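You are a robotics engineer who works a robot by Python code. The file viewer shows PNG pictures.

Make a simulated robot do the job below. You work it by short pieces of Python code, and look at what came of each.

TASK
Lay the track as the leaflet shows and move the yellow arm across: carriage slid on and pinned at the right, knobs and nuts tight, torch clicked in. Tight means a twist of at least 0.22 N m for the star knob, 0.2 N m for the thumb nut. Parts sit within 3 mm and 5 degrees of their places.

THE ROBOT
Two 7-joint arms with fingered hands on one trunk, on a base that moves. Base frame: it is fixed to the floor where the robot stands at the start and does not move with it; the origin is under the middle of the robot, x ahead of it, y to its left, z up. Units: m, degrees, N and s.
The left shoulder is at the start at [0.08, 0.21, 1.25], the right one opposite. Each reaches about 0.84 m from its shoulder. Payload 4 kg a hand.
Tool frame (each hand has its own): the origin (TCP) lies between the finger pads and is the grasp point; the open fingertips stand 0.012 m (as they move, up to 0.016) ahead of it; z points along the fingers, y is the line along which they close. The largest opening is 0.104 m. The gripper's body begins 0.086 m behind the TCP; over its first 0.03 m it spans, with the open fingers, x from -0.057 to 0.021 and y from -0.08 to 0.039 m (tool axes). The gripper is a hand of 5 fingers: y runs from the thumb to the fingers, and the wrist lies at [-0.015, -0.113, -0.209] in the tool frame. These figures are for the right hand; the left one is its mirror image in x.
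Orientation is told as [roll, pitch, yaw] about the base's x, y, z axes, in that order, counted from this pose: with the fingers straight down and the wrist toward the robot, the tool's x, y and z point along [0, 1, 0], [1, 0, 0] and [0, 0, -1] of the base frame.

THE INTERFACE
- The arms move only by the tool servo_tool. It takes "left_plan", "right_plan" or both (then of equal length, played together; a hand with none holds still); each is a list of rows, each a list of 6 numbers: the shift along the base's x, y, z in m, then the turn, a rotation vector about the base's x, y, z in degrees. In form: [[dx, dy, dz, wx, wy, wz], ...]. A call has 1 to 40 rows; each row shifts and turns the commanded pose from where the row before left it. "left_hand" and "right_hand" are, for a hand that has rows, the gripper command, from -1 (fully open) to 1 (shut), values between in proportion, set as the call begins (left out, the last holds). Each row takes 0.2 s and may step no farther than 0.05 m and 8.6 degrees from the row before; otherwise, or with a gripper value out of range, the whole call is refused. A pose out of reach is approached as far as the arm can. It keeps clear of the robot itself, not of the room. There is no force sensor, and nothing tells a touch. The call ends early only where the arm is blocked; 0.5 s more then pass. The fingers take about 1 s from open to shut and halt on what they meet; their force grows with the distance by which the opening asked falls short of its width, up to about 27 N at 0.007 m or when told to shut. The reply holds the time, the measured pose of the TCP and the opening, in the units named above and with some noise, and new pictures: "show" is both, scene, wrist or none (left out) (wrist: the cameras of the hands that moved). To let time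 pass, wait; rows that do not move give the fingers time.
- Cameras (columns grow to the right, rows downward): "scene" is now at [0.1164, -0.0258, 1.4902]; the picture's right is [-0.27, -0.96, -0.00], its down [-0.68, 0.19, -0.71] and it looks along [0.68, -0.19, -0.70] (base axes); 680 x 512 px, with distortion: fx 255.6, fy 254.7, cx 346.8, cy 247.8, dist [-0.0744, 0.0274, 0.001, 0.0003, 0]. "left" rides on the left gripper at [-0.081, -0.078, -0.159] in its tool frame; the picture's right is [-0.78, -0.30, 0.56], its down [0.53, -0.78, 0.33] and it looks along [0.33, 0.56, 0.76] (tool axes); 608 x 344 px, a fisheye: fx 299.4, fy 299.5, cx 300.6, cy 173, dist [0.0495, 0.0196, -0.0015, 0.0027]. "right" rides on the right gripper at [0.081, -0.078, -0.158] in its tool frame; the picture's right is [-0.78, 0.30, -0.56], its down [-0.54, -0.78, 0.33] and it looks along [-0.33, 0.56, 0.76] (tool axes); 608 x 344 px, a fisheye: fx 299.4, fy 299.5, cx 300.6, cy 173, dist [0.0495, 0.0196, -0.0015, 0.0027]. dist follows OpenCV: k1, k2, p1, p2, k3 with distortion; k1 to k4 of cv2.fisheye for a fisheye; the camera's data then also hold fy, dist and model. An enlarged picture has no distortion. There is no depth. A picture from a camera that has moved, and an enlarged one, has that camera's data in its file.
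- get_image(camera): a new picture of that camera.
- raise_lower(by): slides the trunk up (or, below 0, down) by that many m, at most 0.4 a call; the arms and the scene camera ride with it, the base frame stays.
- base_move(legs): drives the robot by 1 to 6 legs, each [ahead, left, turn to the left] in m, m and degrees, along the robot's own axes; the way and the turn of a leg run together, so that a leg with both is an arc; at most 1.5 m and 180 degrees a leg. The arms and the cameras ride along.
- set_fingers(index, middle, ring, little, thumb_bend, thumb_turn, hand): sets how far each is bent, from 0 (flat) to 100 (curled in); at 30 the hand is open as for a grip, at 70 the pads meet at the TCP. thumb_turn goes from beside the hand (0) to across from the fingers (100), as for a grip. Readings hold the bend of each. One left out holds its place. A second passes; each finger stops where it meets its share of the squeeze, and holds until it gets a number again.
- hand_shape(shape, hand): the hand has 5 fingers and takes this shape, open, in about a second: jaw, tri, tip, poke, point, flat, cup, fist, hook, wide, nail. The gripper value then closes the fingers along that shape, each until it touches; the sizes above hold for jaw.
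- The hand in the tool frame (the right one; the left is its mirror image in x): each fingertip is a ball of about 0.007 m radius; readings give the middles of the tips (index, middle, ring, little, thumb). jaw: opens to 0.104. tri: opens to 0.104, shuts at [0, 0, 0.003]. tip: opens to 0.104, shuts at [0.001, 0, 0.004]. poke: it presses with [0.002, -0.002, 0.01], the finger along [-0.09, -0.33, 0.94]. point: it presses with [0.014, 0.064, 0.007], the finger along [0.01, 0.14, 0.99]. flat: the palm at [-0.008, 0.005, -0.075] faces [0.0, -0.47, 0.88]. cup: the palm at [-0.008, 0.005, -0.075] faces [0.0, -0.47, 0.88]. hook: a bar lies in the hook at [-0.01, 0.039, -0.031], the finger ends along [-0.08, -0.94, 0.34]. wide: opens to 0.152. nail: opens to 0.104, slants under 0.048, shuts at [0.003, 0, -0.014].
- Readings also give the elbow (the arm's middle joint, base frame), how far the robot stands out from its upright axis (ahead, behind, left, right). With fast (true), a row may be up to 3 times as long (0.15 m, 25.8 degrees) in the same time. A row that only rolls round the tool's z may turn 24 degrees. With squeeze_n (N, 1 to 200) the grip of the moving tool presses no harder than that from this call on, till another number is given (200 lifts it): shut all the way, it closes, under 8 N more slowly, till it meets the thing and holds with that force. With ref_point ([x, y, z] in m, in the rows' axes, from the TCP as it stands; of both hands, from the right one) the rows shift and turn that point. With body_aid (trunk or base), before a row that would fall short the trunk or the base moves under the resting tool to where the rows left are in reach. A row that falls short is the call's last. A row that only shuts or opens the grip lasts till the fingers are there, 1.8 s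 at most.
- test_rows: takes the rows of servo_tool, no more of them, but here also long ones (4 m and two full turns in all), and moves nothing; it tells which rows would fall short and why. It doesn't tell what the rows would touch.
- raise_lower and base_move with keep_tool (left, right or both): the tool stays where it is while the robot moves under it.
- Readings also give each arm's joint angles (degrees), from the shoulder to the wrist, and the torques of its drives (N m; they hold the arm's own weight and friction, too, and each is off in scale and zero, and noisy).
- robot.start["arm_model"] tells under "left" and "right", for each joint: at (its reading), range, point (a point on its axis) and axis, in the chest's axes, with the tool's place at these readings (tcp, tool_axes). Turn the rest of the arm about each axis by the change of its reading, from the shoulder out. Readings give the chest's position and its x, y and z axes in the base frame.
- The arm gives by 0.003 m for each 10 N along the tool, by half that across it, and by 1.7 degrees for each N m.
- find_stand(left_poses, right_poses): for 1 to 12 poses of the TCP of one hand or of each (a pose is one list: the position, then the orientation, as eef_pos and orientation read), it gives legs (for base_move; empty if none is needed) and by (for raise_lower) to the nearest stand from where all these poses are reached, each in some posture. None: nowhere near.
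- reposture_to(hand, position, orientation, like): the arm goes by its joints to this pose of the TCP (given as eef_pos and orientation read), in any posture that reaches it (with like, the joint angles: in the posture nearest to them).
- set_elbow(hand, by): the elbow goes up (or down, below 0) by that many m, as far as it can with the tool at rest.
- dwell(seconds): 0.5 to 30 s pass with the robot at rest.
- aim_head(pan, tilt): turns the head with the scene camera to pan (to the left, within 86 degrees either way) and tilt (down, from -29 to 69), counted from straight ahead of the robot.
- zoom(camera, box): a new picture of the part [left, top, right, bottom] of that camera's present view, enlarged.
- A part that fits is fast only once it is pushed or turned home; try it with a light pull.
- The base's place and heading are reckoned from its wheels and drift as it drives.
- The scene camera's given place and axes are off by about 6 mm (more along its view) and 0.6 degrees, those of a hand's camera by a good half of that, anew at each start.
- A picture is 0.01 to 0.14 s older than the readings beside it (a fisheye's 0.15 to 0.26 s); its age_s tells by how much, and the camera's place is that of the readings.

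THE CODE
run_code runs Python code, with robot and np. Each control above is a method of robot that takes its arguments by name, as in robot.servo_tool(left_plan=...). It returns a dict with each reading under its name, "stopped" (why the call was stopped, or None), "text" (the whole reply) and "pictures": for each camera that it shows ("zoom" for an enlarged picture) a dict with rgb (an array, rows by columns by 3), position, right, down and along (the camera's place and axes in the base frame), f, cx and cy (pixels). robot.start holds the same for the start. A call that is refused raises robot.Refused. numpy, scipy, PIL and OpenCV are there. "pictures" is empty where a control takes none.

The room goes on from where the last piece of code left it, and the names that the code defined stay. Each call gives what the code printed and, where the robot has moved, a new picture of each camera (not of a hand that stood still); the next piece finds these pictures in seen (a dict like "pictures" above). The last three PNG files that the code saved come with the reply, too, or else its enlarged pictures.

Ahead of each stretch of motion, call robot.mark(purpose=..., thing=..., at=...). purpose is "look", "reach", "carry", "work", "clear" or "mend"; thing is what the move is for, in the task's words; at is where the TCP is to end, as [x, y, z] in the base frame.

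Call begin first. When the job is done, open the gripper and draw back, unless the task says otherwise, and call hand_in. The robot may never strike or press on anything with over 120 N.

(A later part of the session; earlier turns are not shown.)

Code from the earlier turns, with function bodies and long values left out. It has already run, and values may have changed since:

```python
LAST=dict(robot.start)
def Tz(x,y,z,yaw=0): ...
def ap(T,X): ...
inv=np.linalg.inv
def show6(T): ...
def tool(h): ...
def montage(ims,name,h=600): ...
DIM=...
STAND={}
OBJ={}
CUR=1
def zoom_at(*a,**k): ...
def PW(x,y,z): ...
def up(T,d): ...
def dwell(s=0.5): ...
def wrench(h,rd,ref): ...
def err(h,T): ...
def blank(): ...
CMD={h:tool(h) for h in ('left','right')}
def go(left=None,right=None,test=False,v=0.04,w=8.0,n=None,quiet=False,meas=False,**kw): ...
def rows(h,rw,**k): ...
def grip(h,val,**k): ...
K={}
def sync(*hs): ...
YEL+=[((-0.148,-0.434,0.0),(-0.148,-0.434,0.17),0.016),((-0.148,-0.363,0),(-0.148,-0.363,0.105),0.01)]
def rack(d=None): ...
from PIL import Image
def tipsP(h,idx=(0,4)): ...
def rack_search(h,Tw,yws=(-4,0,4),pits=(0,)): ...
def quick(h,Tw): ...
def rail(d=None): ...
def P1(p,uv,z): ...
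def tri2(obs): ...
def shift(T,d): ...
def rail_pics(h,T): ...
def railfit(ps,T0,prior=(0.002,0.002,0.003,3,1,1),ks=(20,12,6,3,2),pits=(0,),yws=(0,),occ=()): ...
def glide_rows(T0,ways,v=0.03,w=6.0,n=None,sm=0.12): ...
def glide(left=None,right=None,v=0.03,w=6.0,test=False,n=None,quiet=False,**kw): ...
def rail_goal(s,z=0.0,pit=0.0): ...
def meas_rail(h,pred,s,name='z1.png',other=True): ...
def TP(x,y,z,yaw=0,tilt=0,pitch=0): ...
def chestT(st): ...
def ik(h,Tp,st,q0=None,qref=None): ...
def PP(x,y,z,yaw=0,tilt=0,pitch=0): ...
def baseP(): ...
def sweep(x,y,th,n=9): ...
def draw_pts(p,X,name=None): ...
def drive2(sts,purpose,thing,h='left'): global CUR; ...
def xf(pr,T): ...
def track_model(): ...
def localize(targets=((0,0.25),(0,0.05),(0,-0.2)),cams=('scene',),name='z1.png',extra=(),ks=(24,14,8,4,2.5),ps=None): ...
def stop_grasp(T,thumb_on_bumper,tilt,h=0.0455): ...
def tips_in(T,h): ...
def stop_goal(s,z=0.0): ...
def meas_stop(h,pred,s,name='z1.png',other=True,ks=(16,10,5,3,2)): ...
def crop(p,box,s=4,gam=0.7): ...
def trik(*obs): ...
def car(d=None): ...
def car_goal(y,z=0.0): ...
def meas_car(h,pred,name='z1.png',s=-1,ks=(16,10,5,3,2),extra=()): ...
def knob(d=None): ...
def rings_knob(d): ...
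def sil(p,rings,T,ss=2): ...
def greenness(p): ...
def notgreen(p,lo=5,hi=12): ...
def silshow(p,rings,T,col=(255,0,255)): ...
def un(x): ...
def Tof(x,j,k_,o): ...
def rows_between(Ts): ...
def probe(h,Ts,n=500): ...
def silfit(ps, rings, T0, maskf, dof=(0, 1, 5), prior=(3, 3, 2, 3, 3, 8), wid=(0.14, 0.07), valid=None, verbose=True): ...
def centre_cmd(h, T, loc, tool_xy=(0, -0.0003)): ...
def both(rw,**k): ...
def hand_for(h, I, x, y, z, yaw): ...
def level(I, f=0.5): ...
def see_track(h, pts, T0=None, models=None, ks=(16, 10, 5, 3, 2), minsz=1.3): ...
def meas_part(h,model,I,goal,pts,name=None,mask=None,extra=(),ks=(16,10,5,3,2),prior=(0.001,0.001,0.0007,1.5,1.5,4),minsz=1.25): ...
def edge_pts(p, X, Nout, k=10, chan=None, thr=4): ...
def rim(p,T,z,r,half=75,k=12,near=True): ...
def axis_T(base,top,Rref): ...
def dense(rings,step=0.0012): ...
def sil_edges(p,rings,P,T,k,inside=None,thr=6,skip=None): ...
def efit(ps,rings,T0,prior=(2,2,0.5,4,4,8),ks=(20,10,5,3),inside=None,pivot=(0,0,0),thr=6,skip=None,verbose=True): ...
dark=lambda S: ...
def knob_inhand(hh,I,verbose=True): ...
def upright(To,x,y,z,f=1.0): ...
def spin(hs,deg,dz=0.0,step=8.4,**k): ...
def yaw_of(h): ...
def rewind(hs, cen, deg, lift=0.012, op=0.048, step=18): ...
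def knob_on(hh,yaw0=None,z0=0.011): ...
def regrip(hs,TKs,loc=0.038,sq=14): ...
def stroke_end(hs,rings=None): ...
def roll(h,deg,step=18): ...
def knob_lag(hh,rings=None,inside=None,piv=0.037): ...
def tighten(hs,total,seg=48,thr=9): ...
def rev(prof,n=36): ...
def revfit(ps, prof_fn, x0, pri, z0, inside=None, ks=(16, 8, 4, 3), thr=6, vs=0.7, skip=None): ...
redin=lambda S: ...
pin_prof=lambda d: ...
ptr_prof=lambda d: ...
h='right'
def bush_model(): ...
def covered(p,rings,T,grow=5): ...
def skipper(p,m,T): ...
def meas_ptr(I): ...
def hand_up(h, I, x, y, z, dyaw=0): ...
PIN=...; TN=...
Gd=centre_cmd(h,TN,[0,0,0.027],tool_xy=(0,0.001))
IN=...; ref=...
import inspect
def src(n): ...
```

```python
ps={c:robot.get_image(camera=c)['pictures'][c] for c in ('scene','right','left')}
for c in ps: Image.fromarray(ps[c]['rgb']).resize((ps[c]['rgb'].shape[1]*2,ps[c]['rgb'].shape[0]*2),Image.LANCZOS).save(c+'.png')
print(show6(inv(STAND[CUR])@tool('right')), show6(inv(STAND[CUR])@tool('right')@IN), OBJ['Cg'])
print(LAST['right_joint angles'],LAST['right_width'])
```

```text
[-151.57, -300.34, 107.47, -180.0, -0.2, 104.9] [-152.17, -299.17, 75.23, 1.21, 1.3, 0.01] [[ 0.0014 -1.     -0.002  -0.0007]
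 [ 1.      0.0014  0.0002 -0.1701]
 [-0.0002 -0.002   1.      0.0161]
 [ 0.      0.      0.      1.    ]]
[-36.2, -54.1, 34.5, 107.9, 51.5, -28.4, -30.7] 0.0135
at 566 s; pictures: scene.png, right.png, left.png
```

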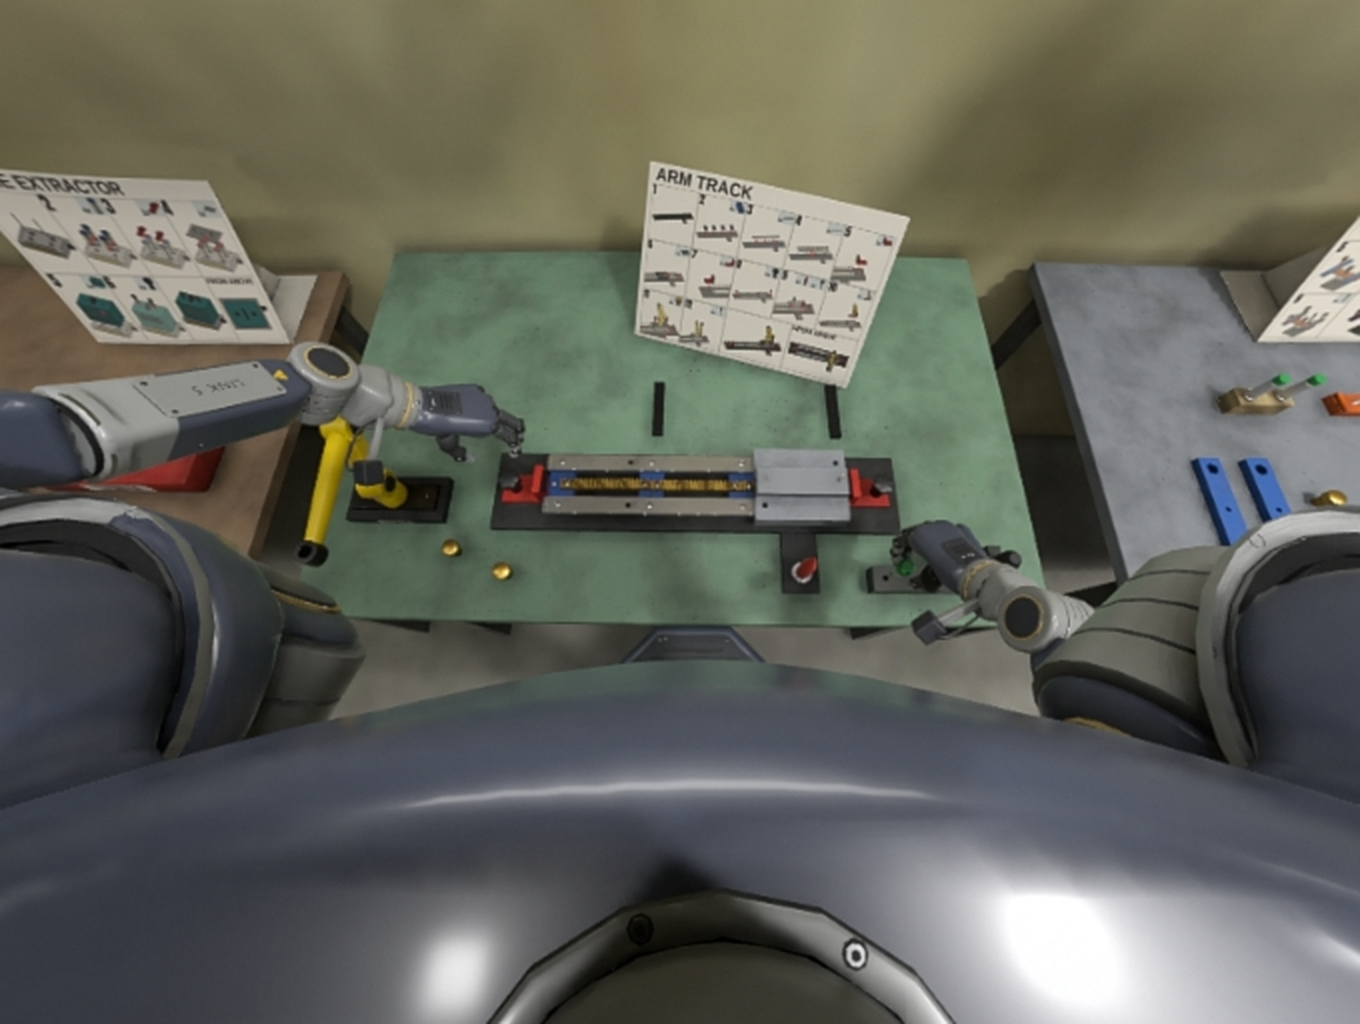

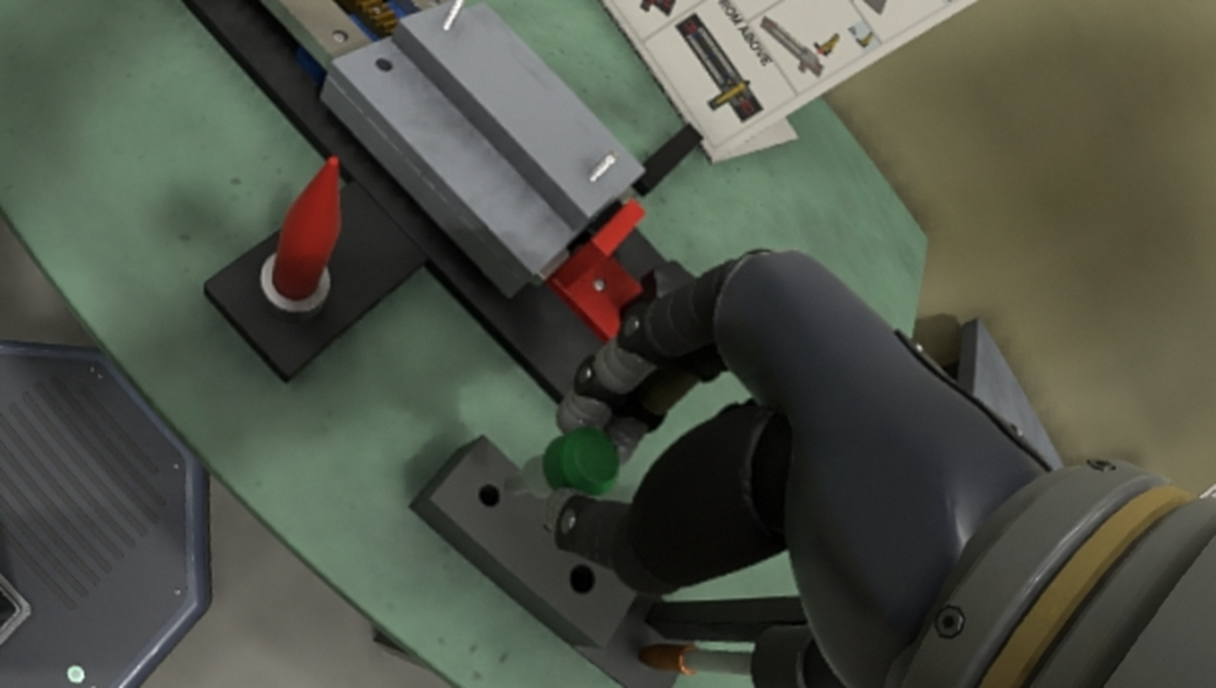

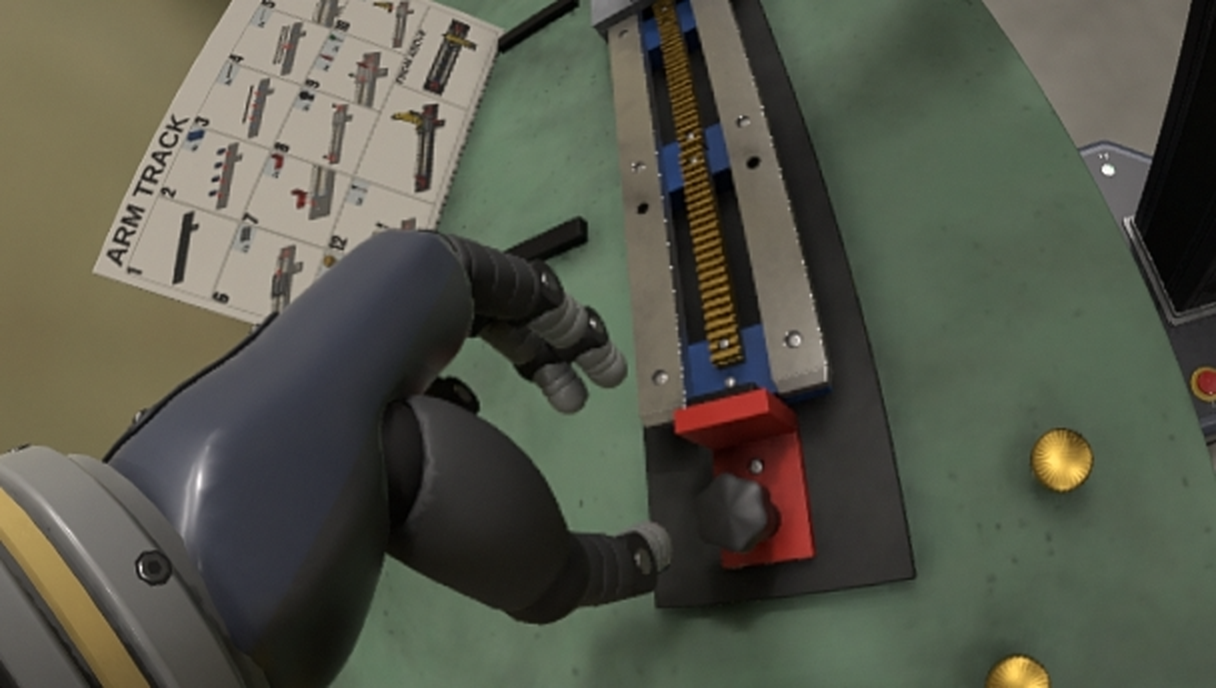

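```python
h='right';Tw=tool(h)@IN
p=zoom_at(h,ap(Tw,[0,0,0.0]),minsz=1.4);K['pin_r15']=p
z1=robot.zoom(camera='scene',box=[380,125,450,195])['pictures']['zoom'];z2=robot.zoom(camera='scene',box=[310,130,400,190])['pictures']['zoom']
PINS=[(0.003,-0.022),(0.004,-0.019),(0.004,0)]+PIN
montage([silshow(p,rev(PINS),Tw),(255*(p['rgb']/255.)**0.6).astype(np.uint8)],'z1.png',700)
montage([z2['rgb'],z1['rgb']],'z2.png',700)
```

```text
at 566 s; pictures: z1.png, z2.png
```

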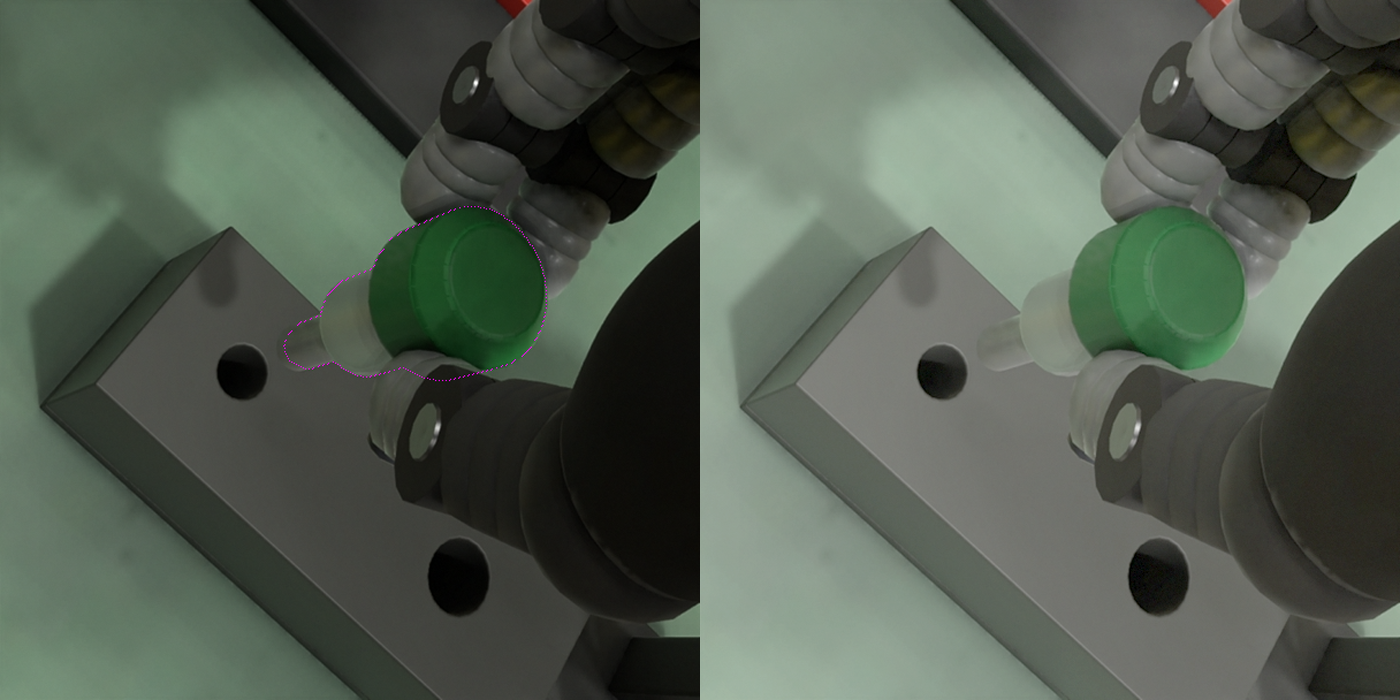

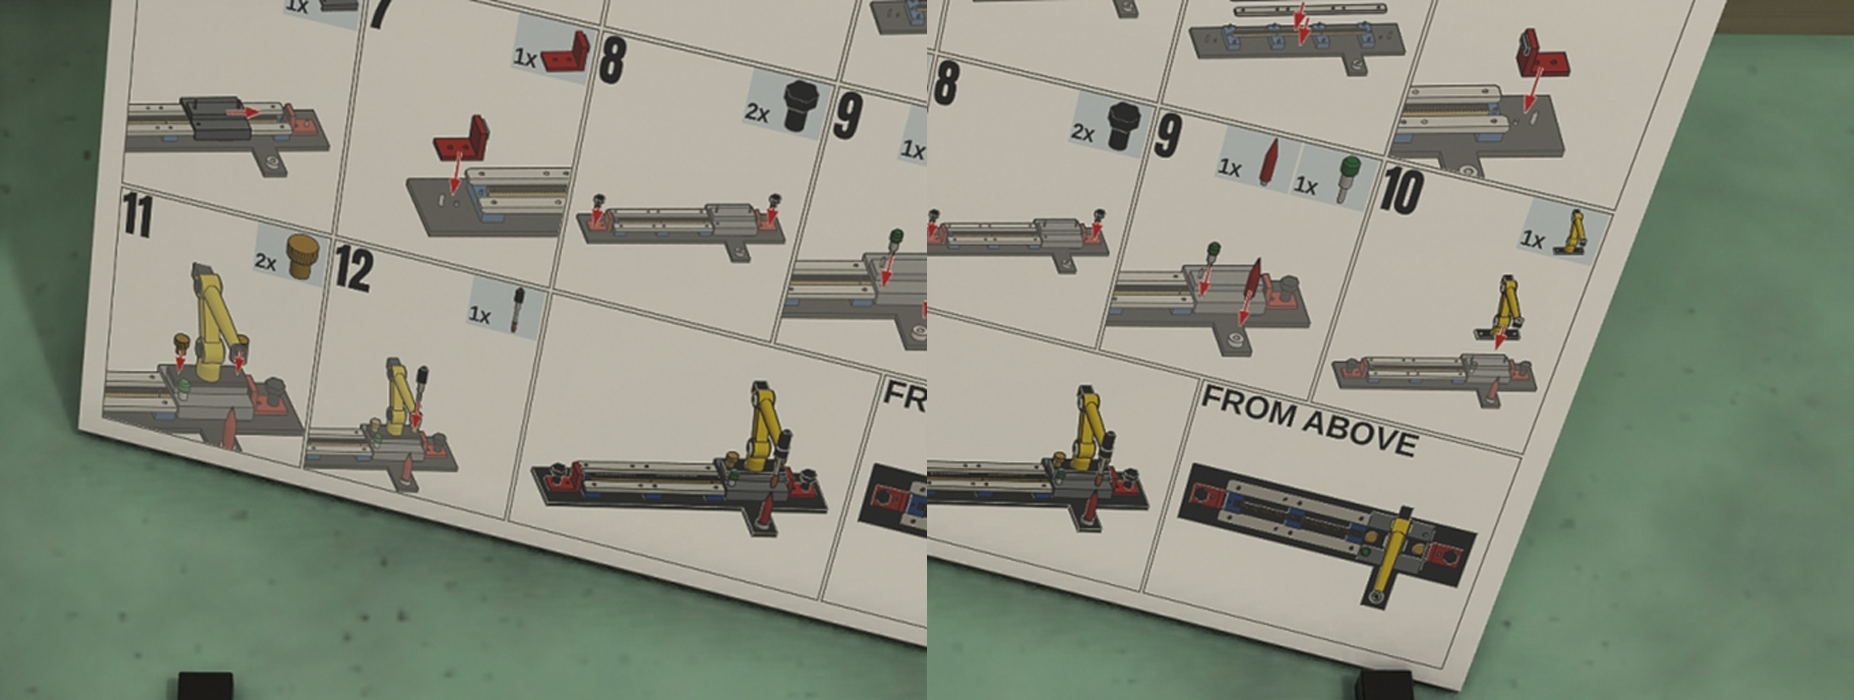

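```python
HP=ap(OBJ['Cg'],[DIM['Hx'],DIM['Hy'],DIM['Ch']]);print(HP)
print({k:v for k,v in LAST.items() if 'right' in k and ('tip' in k or 'bend' in k)})
PINS=[(0.003,-0.026),(0.004,-0.023),(0.004,0)]+PIN
sync(h)
W=[hand_for(h,IN,-0.105,-0.255,0.100,30),hand_for(h,IN,-0.055,-0.17,0.102,55),hand_for(h,IN,HP[0],HP[1],0.080,70)]
robot.mark(purpose='carry',thing='lock pin',at=W[-1][:3,3].tolist())
if glide(right=W,v=0.025,w=6):
    dwell()
    Tw=tool(h)@IN
    p=zoom_at(h,np.r_[ap(Tw,[[0,0,0.035]]),[PW(*HP)]],minsz=1.4)
    montage([silshow(p,rev(PINS),Tw)],'z1.png',800)
    print(tips_in(STAND[CUR],h))
```

```text
[-0.0386 -0.11    0.0441]
{'right_bend': [65.0, 66.0, 100.0, 100.0, 63.0, 100.0], 'right_fingertips': [[0.0095, 0.013, 0.0045], [-0.0088, 0.011, 0.0047], [-0.0257, -0.0051, -0.0647], [-0.0372, -0.0051, -0.0708], [0.0008, -0.0178, 0.0035]]}
right 13 rows t 569.4 err [-0.29, -0.39, -2.7, -0.25, 0.3, -0.22] w 0.0135 q [-92.0, -28.8, 65.4, 94.3, 56.1, -56.2, -55.4] elbow [-0.337, -0.363, 0.344]
[[ -42.7  -95.1  105.2]
 [ -26.3 -103.3  105.4]
 [ -45.2 -127.   106. ]]
at 570 s; pictures: scene, right, z1.png
```

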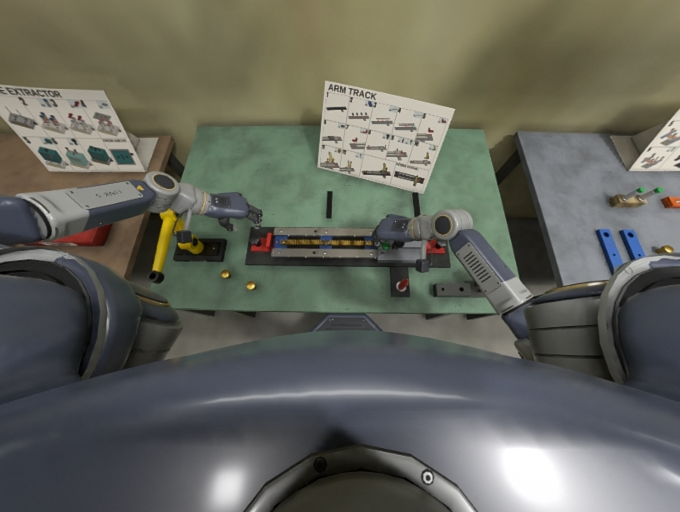

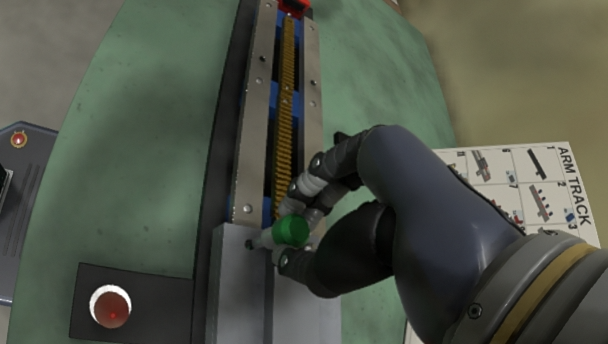

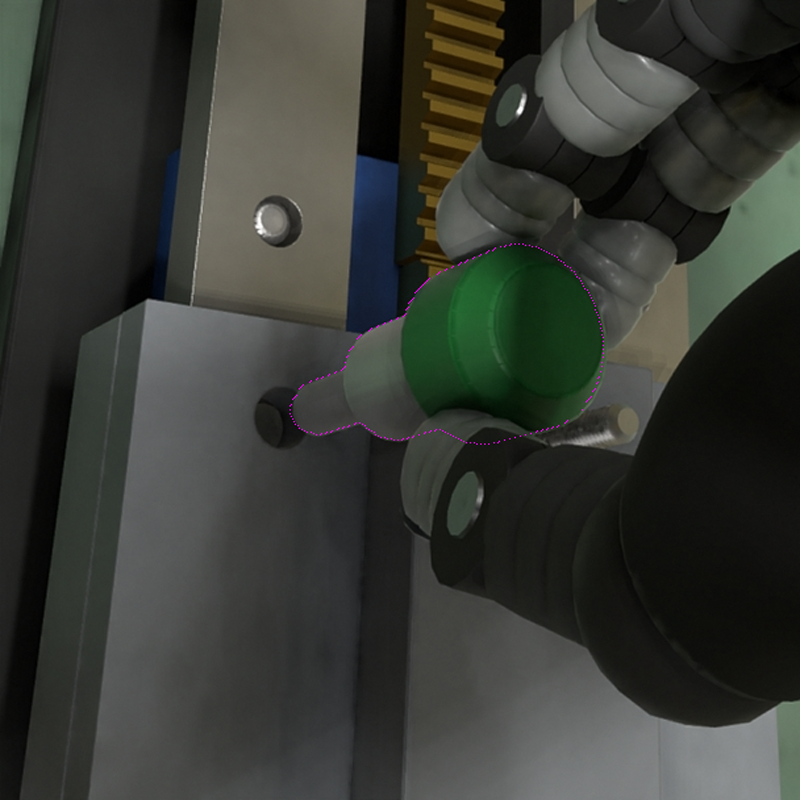

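```python
HOLE=[(DIM['Hr'],0),(DIM['Hr'],0.0001)]
def meas_pin(I,hole=True):
    Tw=tool(h)@I;p=zoom_at(h,np.r_[ap(Tw,[[0,0,0.035]]),[PW(*HP)]],minsz=1.5)
    T=efit([p],rev(PINS),Tw,pivot=(0,0,0.027),prior=(1,1,0.4,3,3,0.01),ks=(10,6,3),thr=3)
    Tb=STAND[CUR]@Tz(*HP,0);m=covered(p,rev(PINS),T,8)
    if hole: Tb=efit([p],rev(HOLE),Tb,prior=(2,2,0.3,0.1,0.1,0.01),ks=(20,10,5,3),skip=skipper(p,m,Tb),thr=3)
    To=inv(STAND[CUR])@T;To[:3,3]=(T[:3,3]-Tb[:3,3])@STAND[CUR][:3,:3]+HP
    print('tip off',((ap(To,[0,0,-0.026])-HP)*1000).round(2),'neck gap',round((To[2,3]-HP[2])*1000,1),'lean',np.degrees(To[:2,2]).round(2))
    im=silshow(p,rev(PINS),T);im=silshow(dict(p,rgb=im),rev(HOLE),Tb,(0,255,255));return inv(tool(h))@T,To,im
print(err(h,CMD[h]))
I2,To,im=meas_pin(IN);montage([(255*(im/255.)**0.7).astype(np.uint8)],'z1.png',900)
Tc,_=meas_car(h,OBJ['Cg'],name=None);print(ap(Tc,[DIM['Hx'],DIM['Hy'],DIM['Ch']]))
```

```text
[-0.14 -0.23 -2.5  -0.19  0.18 -0.22]
efit [123] med 0.43 moved [-0.06  0.11  0.28 -0.22  0.13 -0.  ]
efit [21] med 0.1 moved [-1.21 -0.5   0.   -0.    0.    0.  ]
tip off [ 0.87 -0.13  7.66] neck gap 33.7 lean [0.07 0.43]
  pose [-0.65, -169.96, 16.09, -0.19, -0.08, 89.98] front x,z [  -0.7 -245.    -0.8] rear [ -0.6 -95.   -0.6]
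[-0.0387 -0.1099  0.0442]
at 570 s; pictures: z1.png
```

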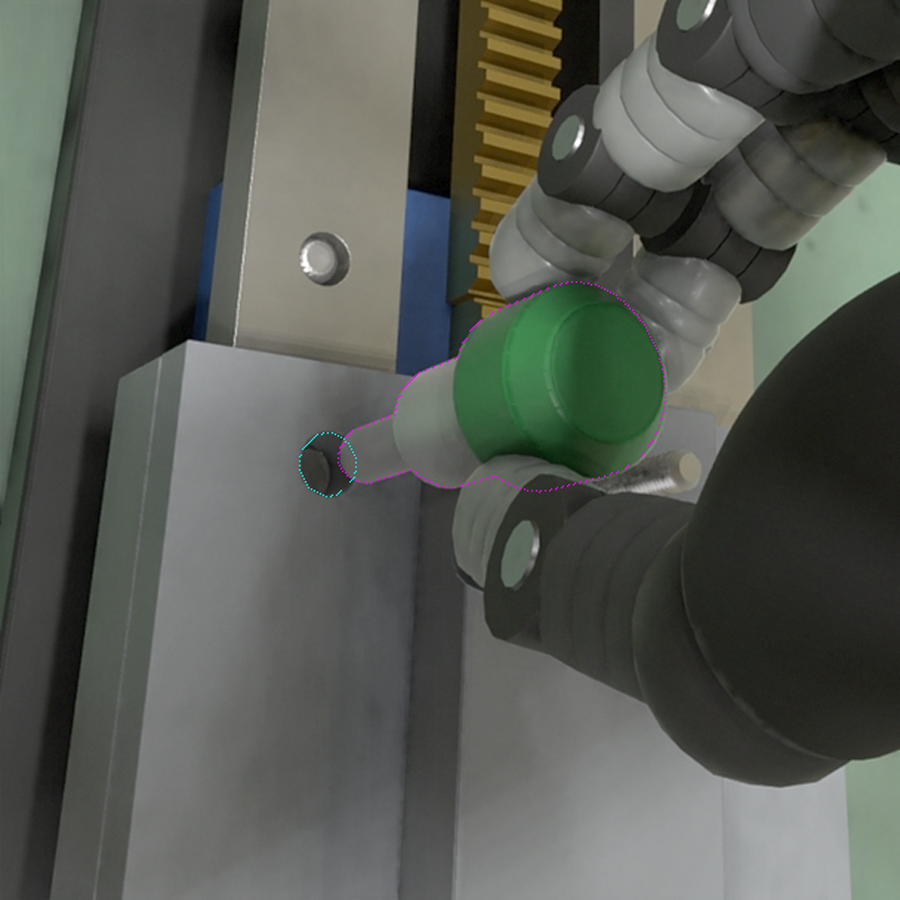

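```python
IN=I2;ref=LAST
robot.mark(purpose='carry',thing='lock pin',at=shift(CMD[h],[-0.0008,0.0001,-0.035])[:3,3].tolist())
go(right=[shift(CMD[h],[-0.0009,0.0001,-0.004]),shift(CMD[h],[-0.0009,0.0001,-0.016])],v=0.004)
dwell();print(err(h,CMD[h]))
I2,To,im=meas_pin(IN,False);montage([(255*(im/255.)**0.7).astype(np.uint8)],'z1.png',700)
```

```text
right t 571.2 err [1.11, -0.42, -1.5, -0.16, 0.27, -0.22] w 0.0135 q [-91.6, -28.1, 64.3, 91.6, 56.6, -54.1, -57.6] elbow [-0.337, -0.359, 0.339]
[ 1.08 -0.33 -1.4  -0.19  0.18 -0.22]
efit [123] med 0.7 moved [-0.14  0.1   0.09 -1.05 -1.84 -0.  ]
tip off [ 1.58  0.15 -7.13] neck gap 18.9 lean [-1.84 -0.48]
at 572 s; pictures: scene, right, z1.png
```

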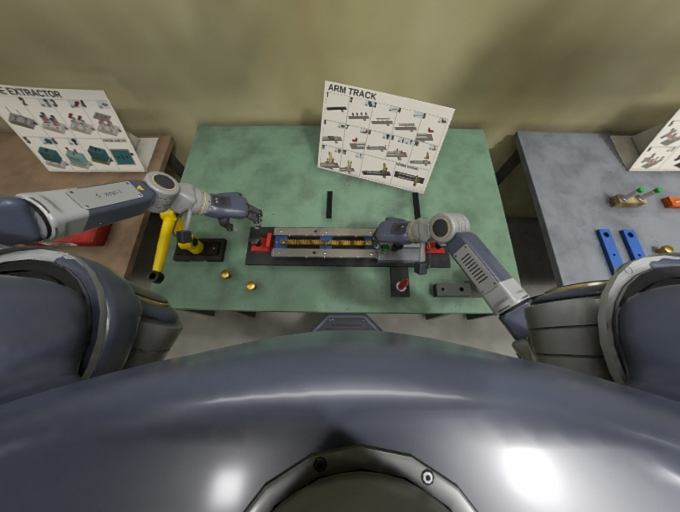

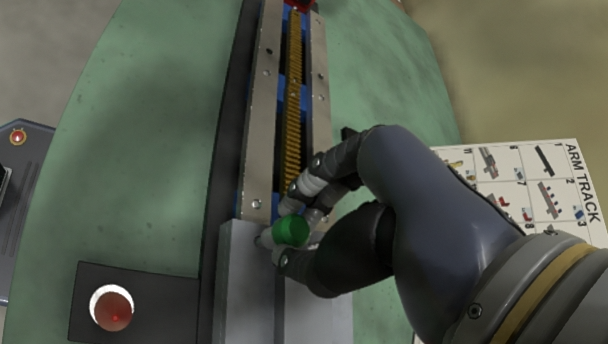

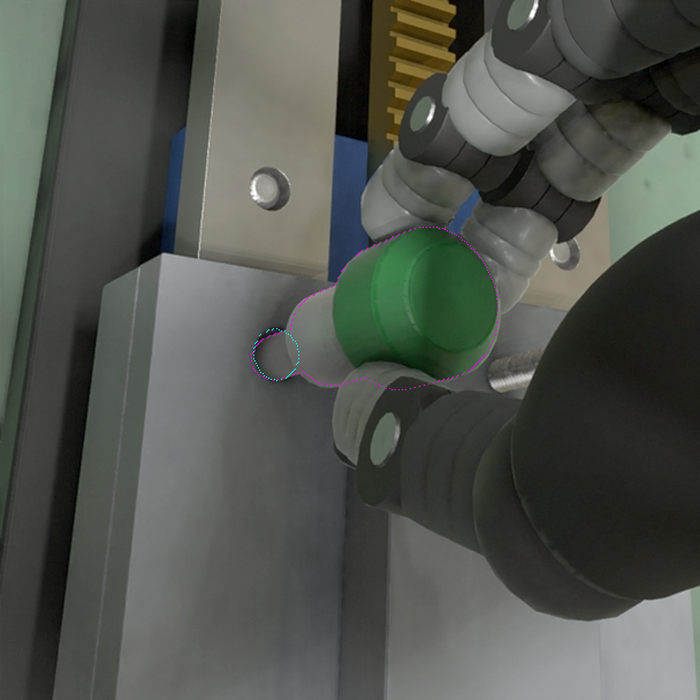

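```python
go(right=[shift(CMD[h],[-0.0005,0.0,-0.004]),shift(CMD[h],[-0.0005,0.0,-0.0195])],v=0.004)
dwell();print(err(h,CMD[h]),wrench(h,LAST,ref))
PS_=PINS;PINS=PIN
I2,To,im=meas_pin(IN,False);PINS=PS_
z=zoom_at('scene',PW(HP[0],HP[1],0.06))
montage([(255*(im/255.)**0.7).astype(np.uint8),z['rgb']],'z1.png',700)
```

```text
right t 573.3 err [-0.86, 0.31, -0.4, 0.09, 0.07, -0.22] w 0.0135 q [-91.4, -27.0, 63.6, 87.9, 57.5, -51.7, -60.6] elbow [-0.336, -0.359, 0.335]
[-0.99  0.05 -0.3  -0.    0.11 -0.22] (array([ 0.051 , -0.419 ,  2.3618]), array([ 0.0926, -0.1894, -0.0307]))
efit [104] med 0.51 moved [-0.06  0.04 -0.03 -2.39 -2.36 -0.  ]
tip off [  0.48   0.43 -25.59] neck gap 0.4 lean [-3.31 -0.32]
at 574 s; pictures: scene, right, z1.png
```

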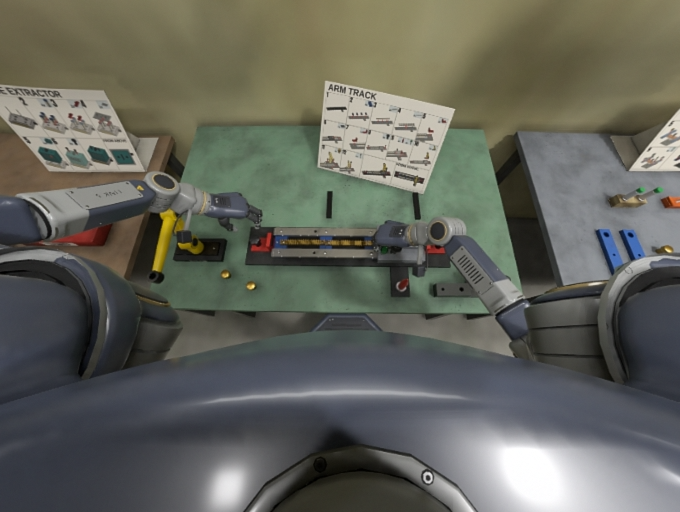

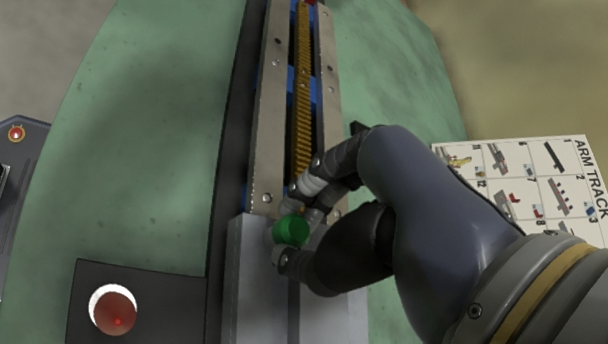

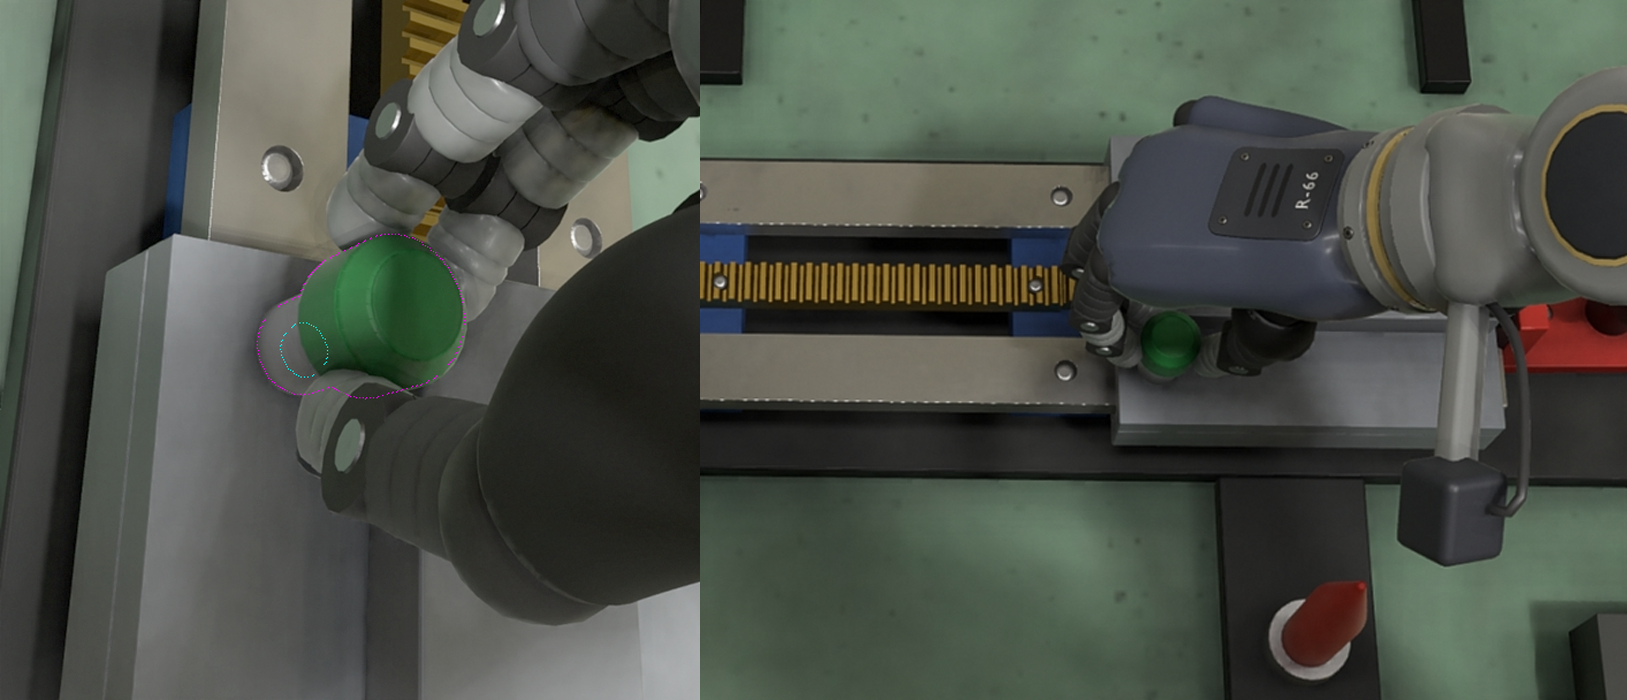

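```python
robot.mark(purpose='work',thing='lock pin',at=shift(CMD[h],[0.001,0,-0.003])[:3,3].tolist())
go(right=[shift(CMD[h],[0.0014,0.0,-0.003])],v=0.002)
dwell();print(err(h,CMD[h]),wrench(h,LAST,ref))
PINS=PIN
I2,To,im=meas_pin(I2,False);PINS=PS_
montage([(255*(im/255.)**0.7).astype(np.uint8)],'z1.png',600)
```

```text
right t 574.6 err [-0.49, -0.24, 1.9, 0.09, 0.07, -0.22] w 0.0133 q [-90.8, -25.8, 64.3, 87.5, 56.8, -52.8, -61.6] elbow [-0.342, -0.347, 0.332]
[-0.33 -0.4   1.7  -0.    0.11 -0.22] (array([ 0.7793, -2.0049,  7.2917]), array([0.03  , 0.0824, 0.2339]))
efit [105] med 0.52 moved [ 1.13 -0.6   0.41  2.06  2.35  0.  ]
tip off [  0.84  -0.12 -26.2 ] neck gap -0.2 lean [-0.27  0.41]
at 575 s; pictures: scene, z1.png
```

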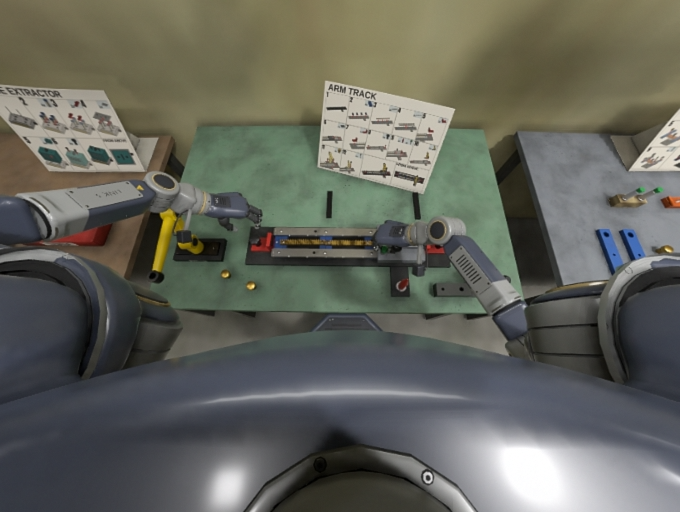

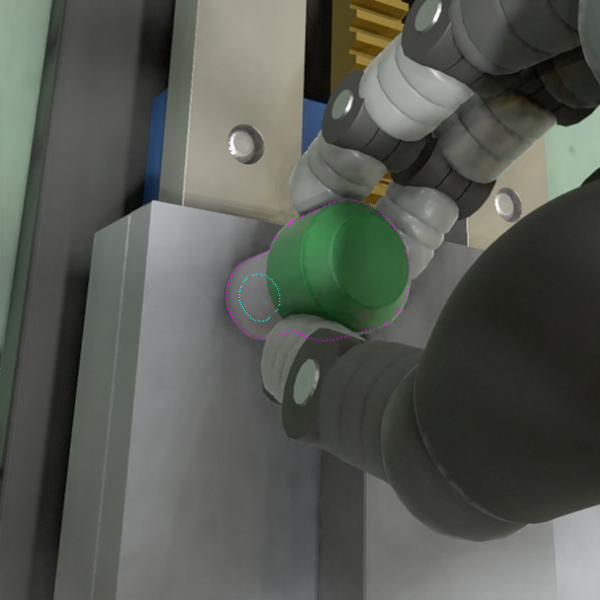

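```python
K['arm_s16']=zoom_at('scene',np.array([PW(-0.18,0.42,0.2),PW(0.08,0.6,0.0),PW(-0.18,0.52,0.2),PW(0.08,0.42,0.22),PW(-0.07,0.42,0)]))
g=lambda p,gm=0.7:(255*(p['rgb']/255.)**gm).astype(np.uint8)
for k in K:
    if k.startswith('arm'): print(k,K[k]['rgb'].shape,K[k].get('stand'),K[k]['f'])
montage([g(K['arm_s16']),g(K['arm_s10'])],'z1.png',800)
montage([g(K['arm_l']),g(K['arm_l2'])],'z2.png',800)
montage([g(K['arm_l12']),g(K['arm_s']),g(K['arm_s2'])],'z3.png',620)
```

```text
arm_l (608, 608, 3) 2 435.6
arm_s (513, 680, 3) 2 896.7
arm_l2 (608, 608, 3) 2 512.2
arm_s2 (513, 680, 3) 2 1057.1
arm_s10 (513, 680, 3) 11 1479.0
arm_l12 (608, 608, 3) 12 1150.4
arm_s16 (513, 680, 3) 12 1111.1
at 575 s; pictures: z2.png
```

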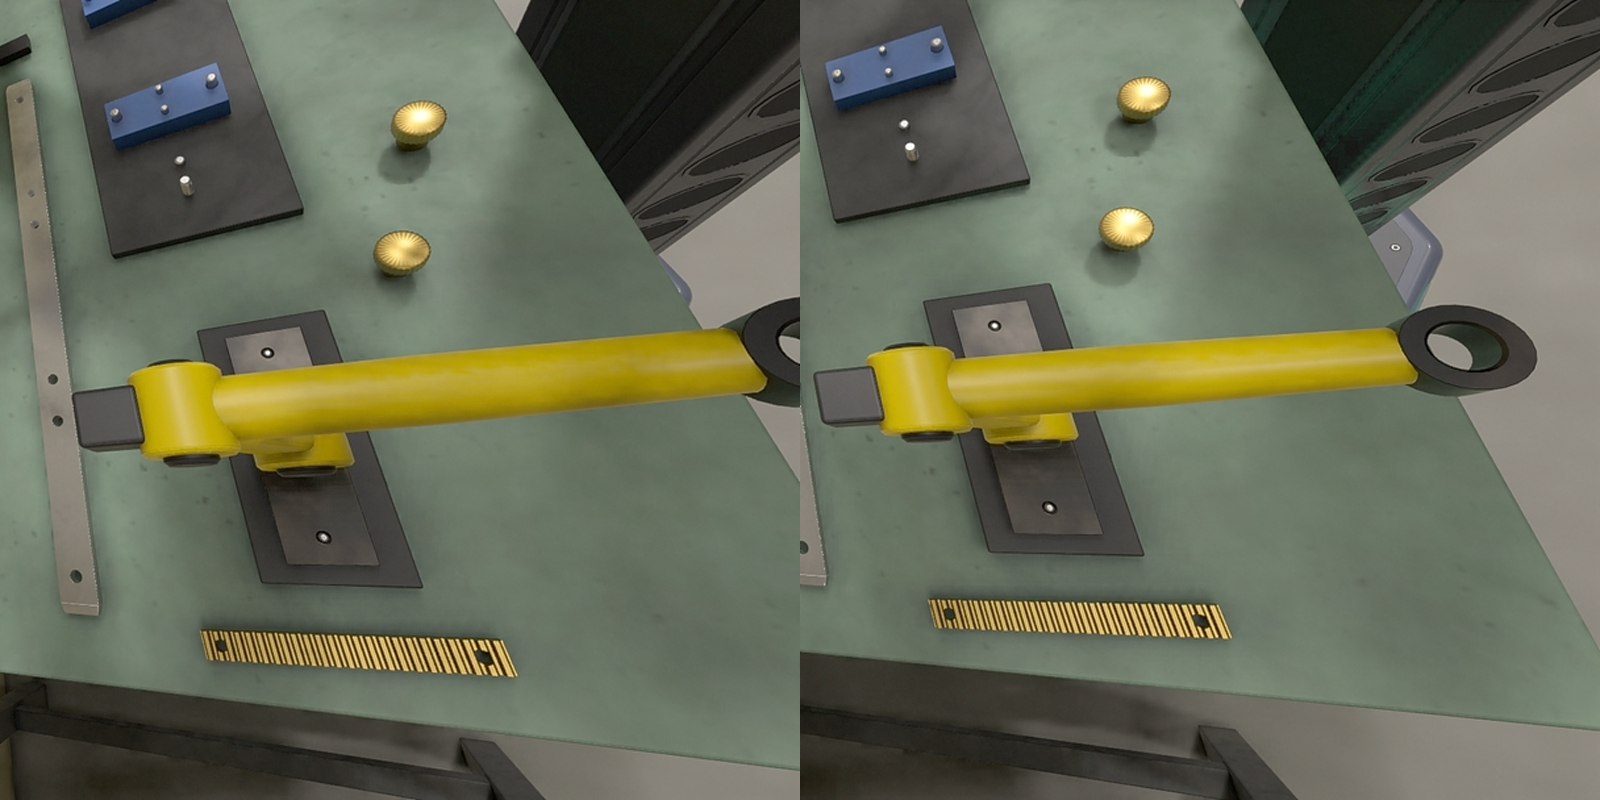

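```python
import os;print(os.getcwd())
montage([g(K['arm_s16']),g(K['arm_s10'])],'z1.png',640)
montage([g(K['arm_l12']),g(K['arm_s2'])],'z3.png',640)
```

```text
/workdir/runs/start0
at 575 s; pictures: z1.png, z3.png
```

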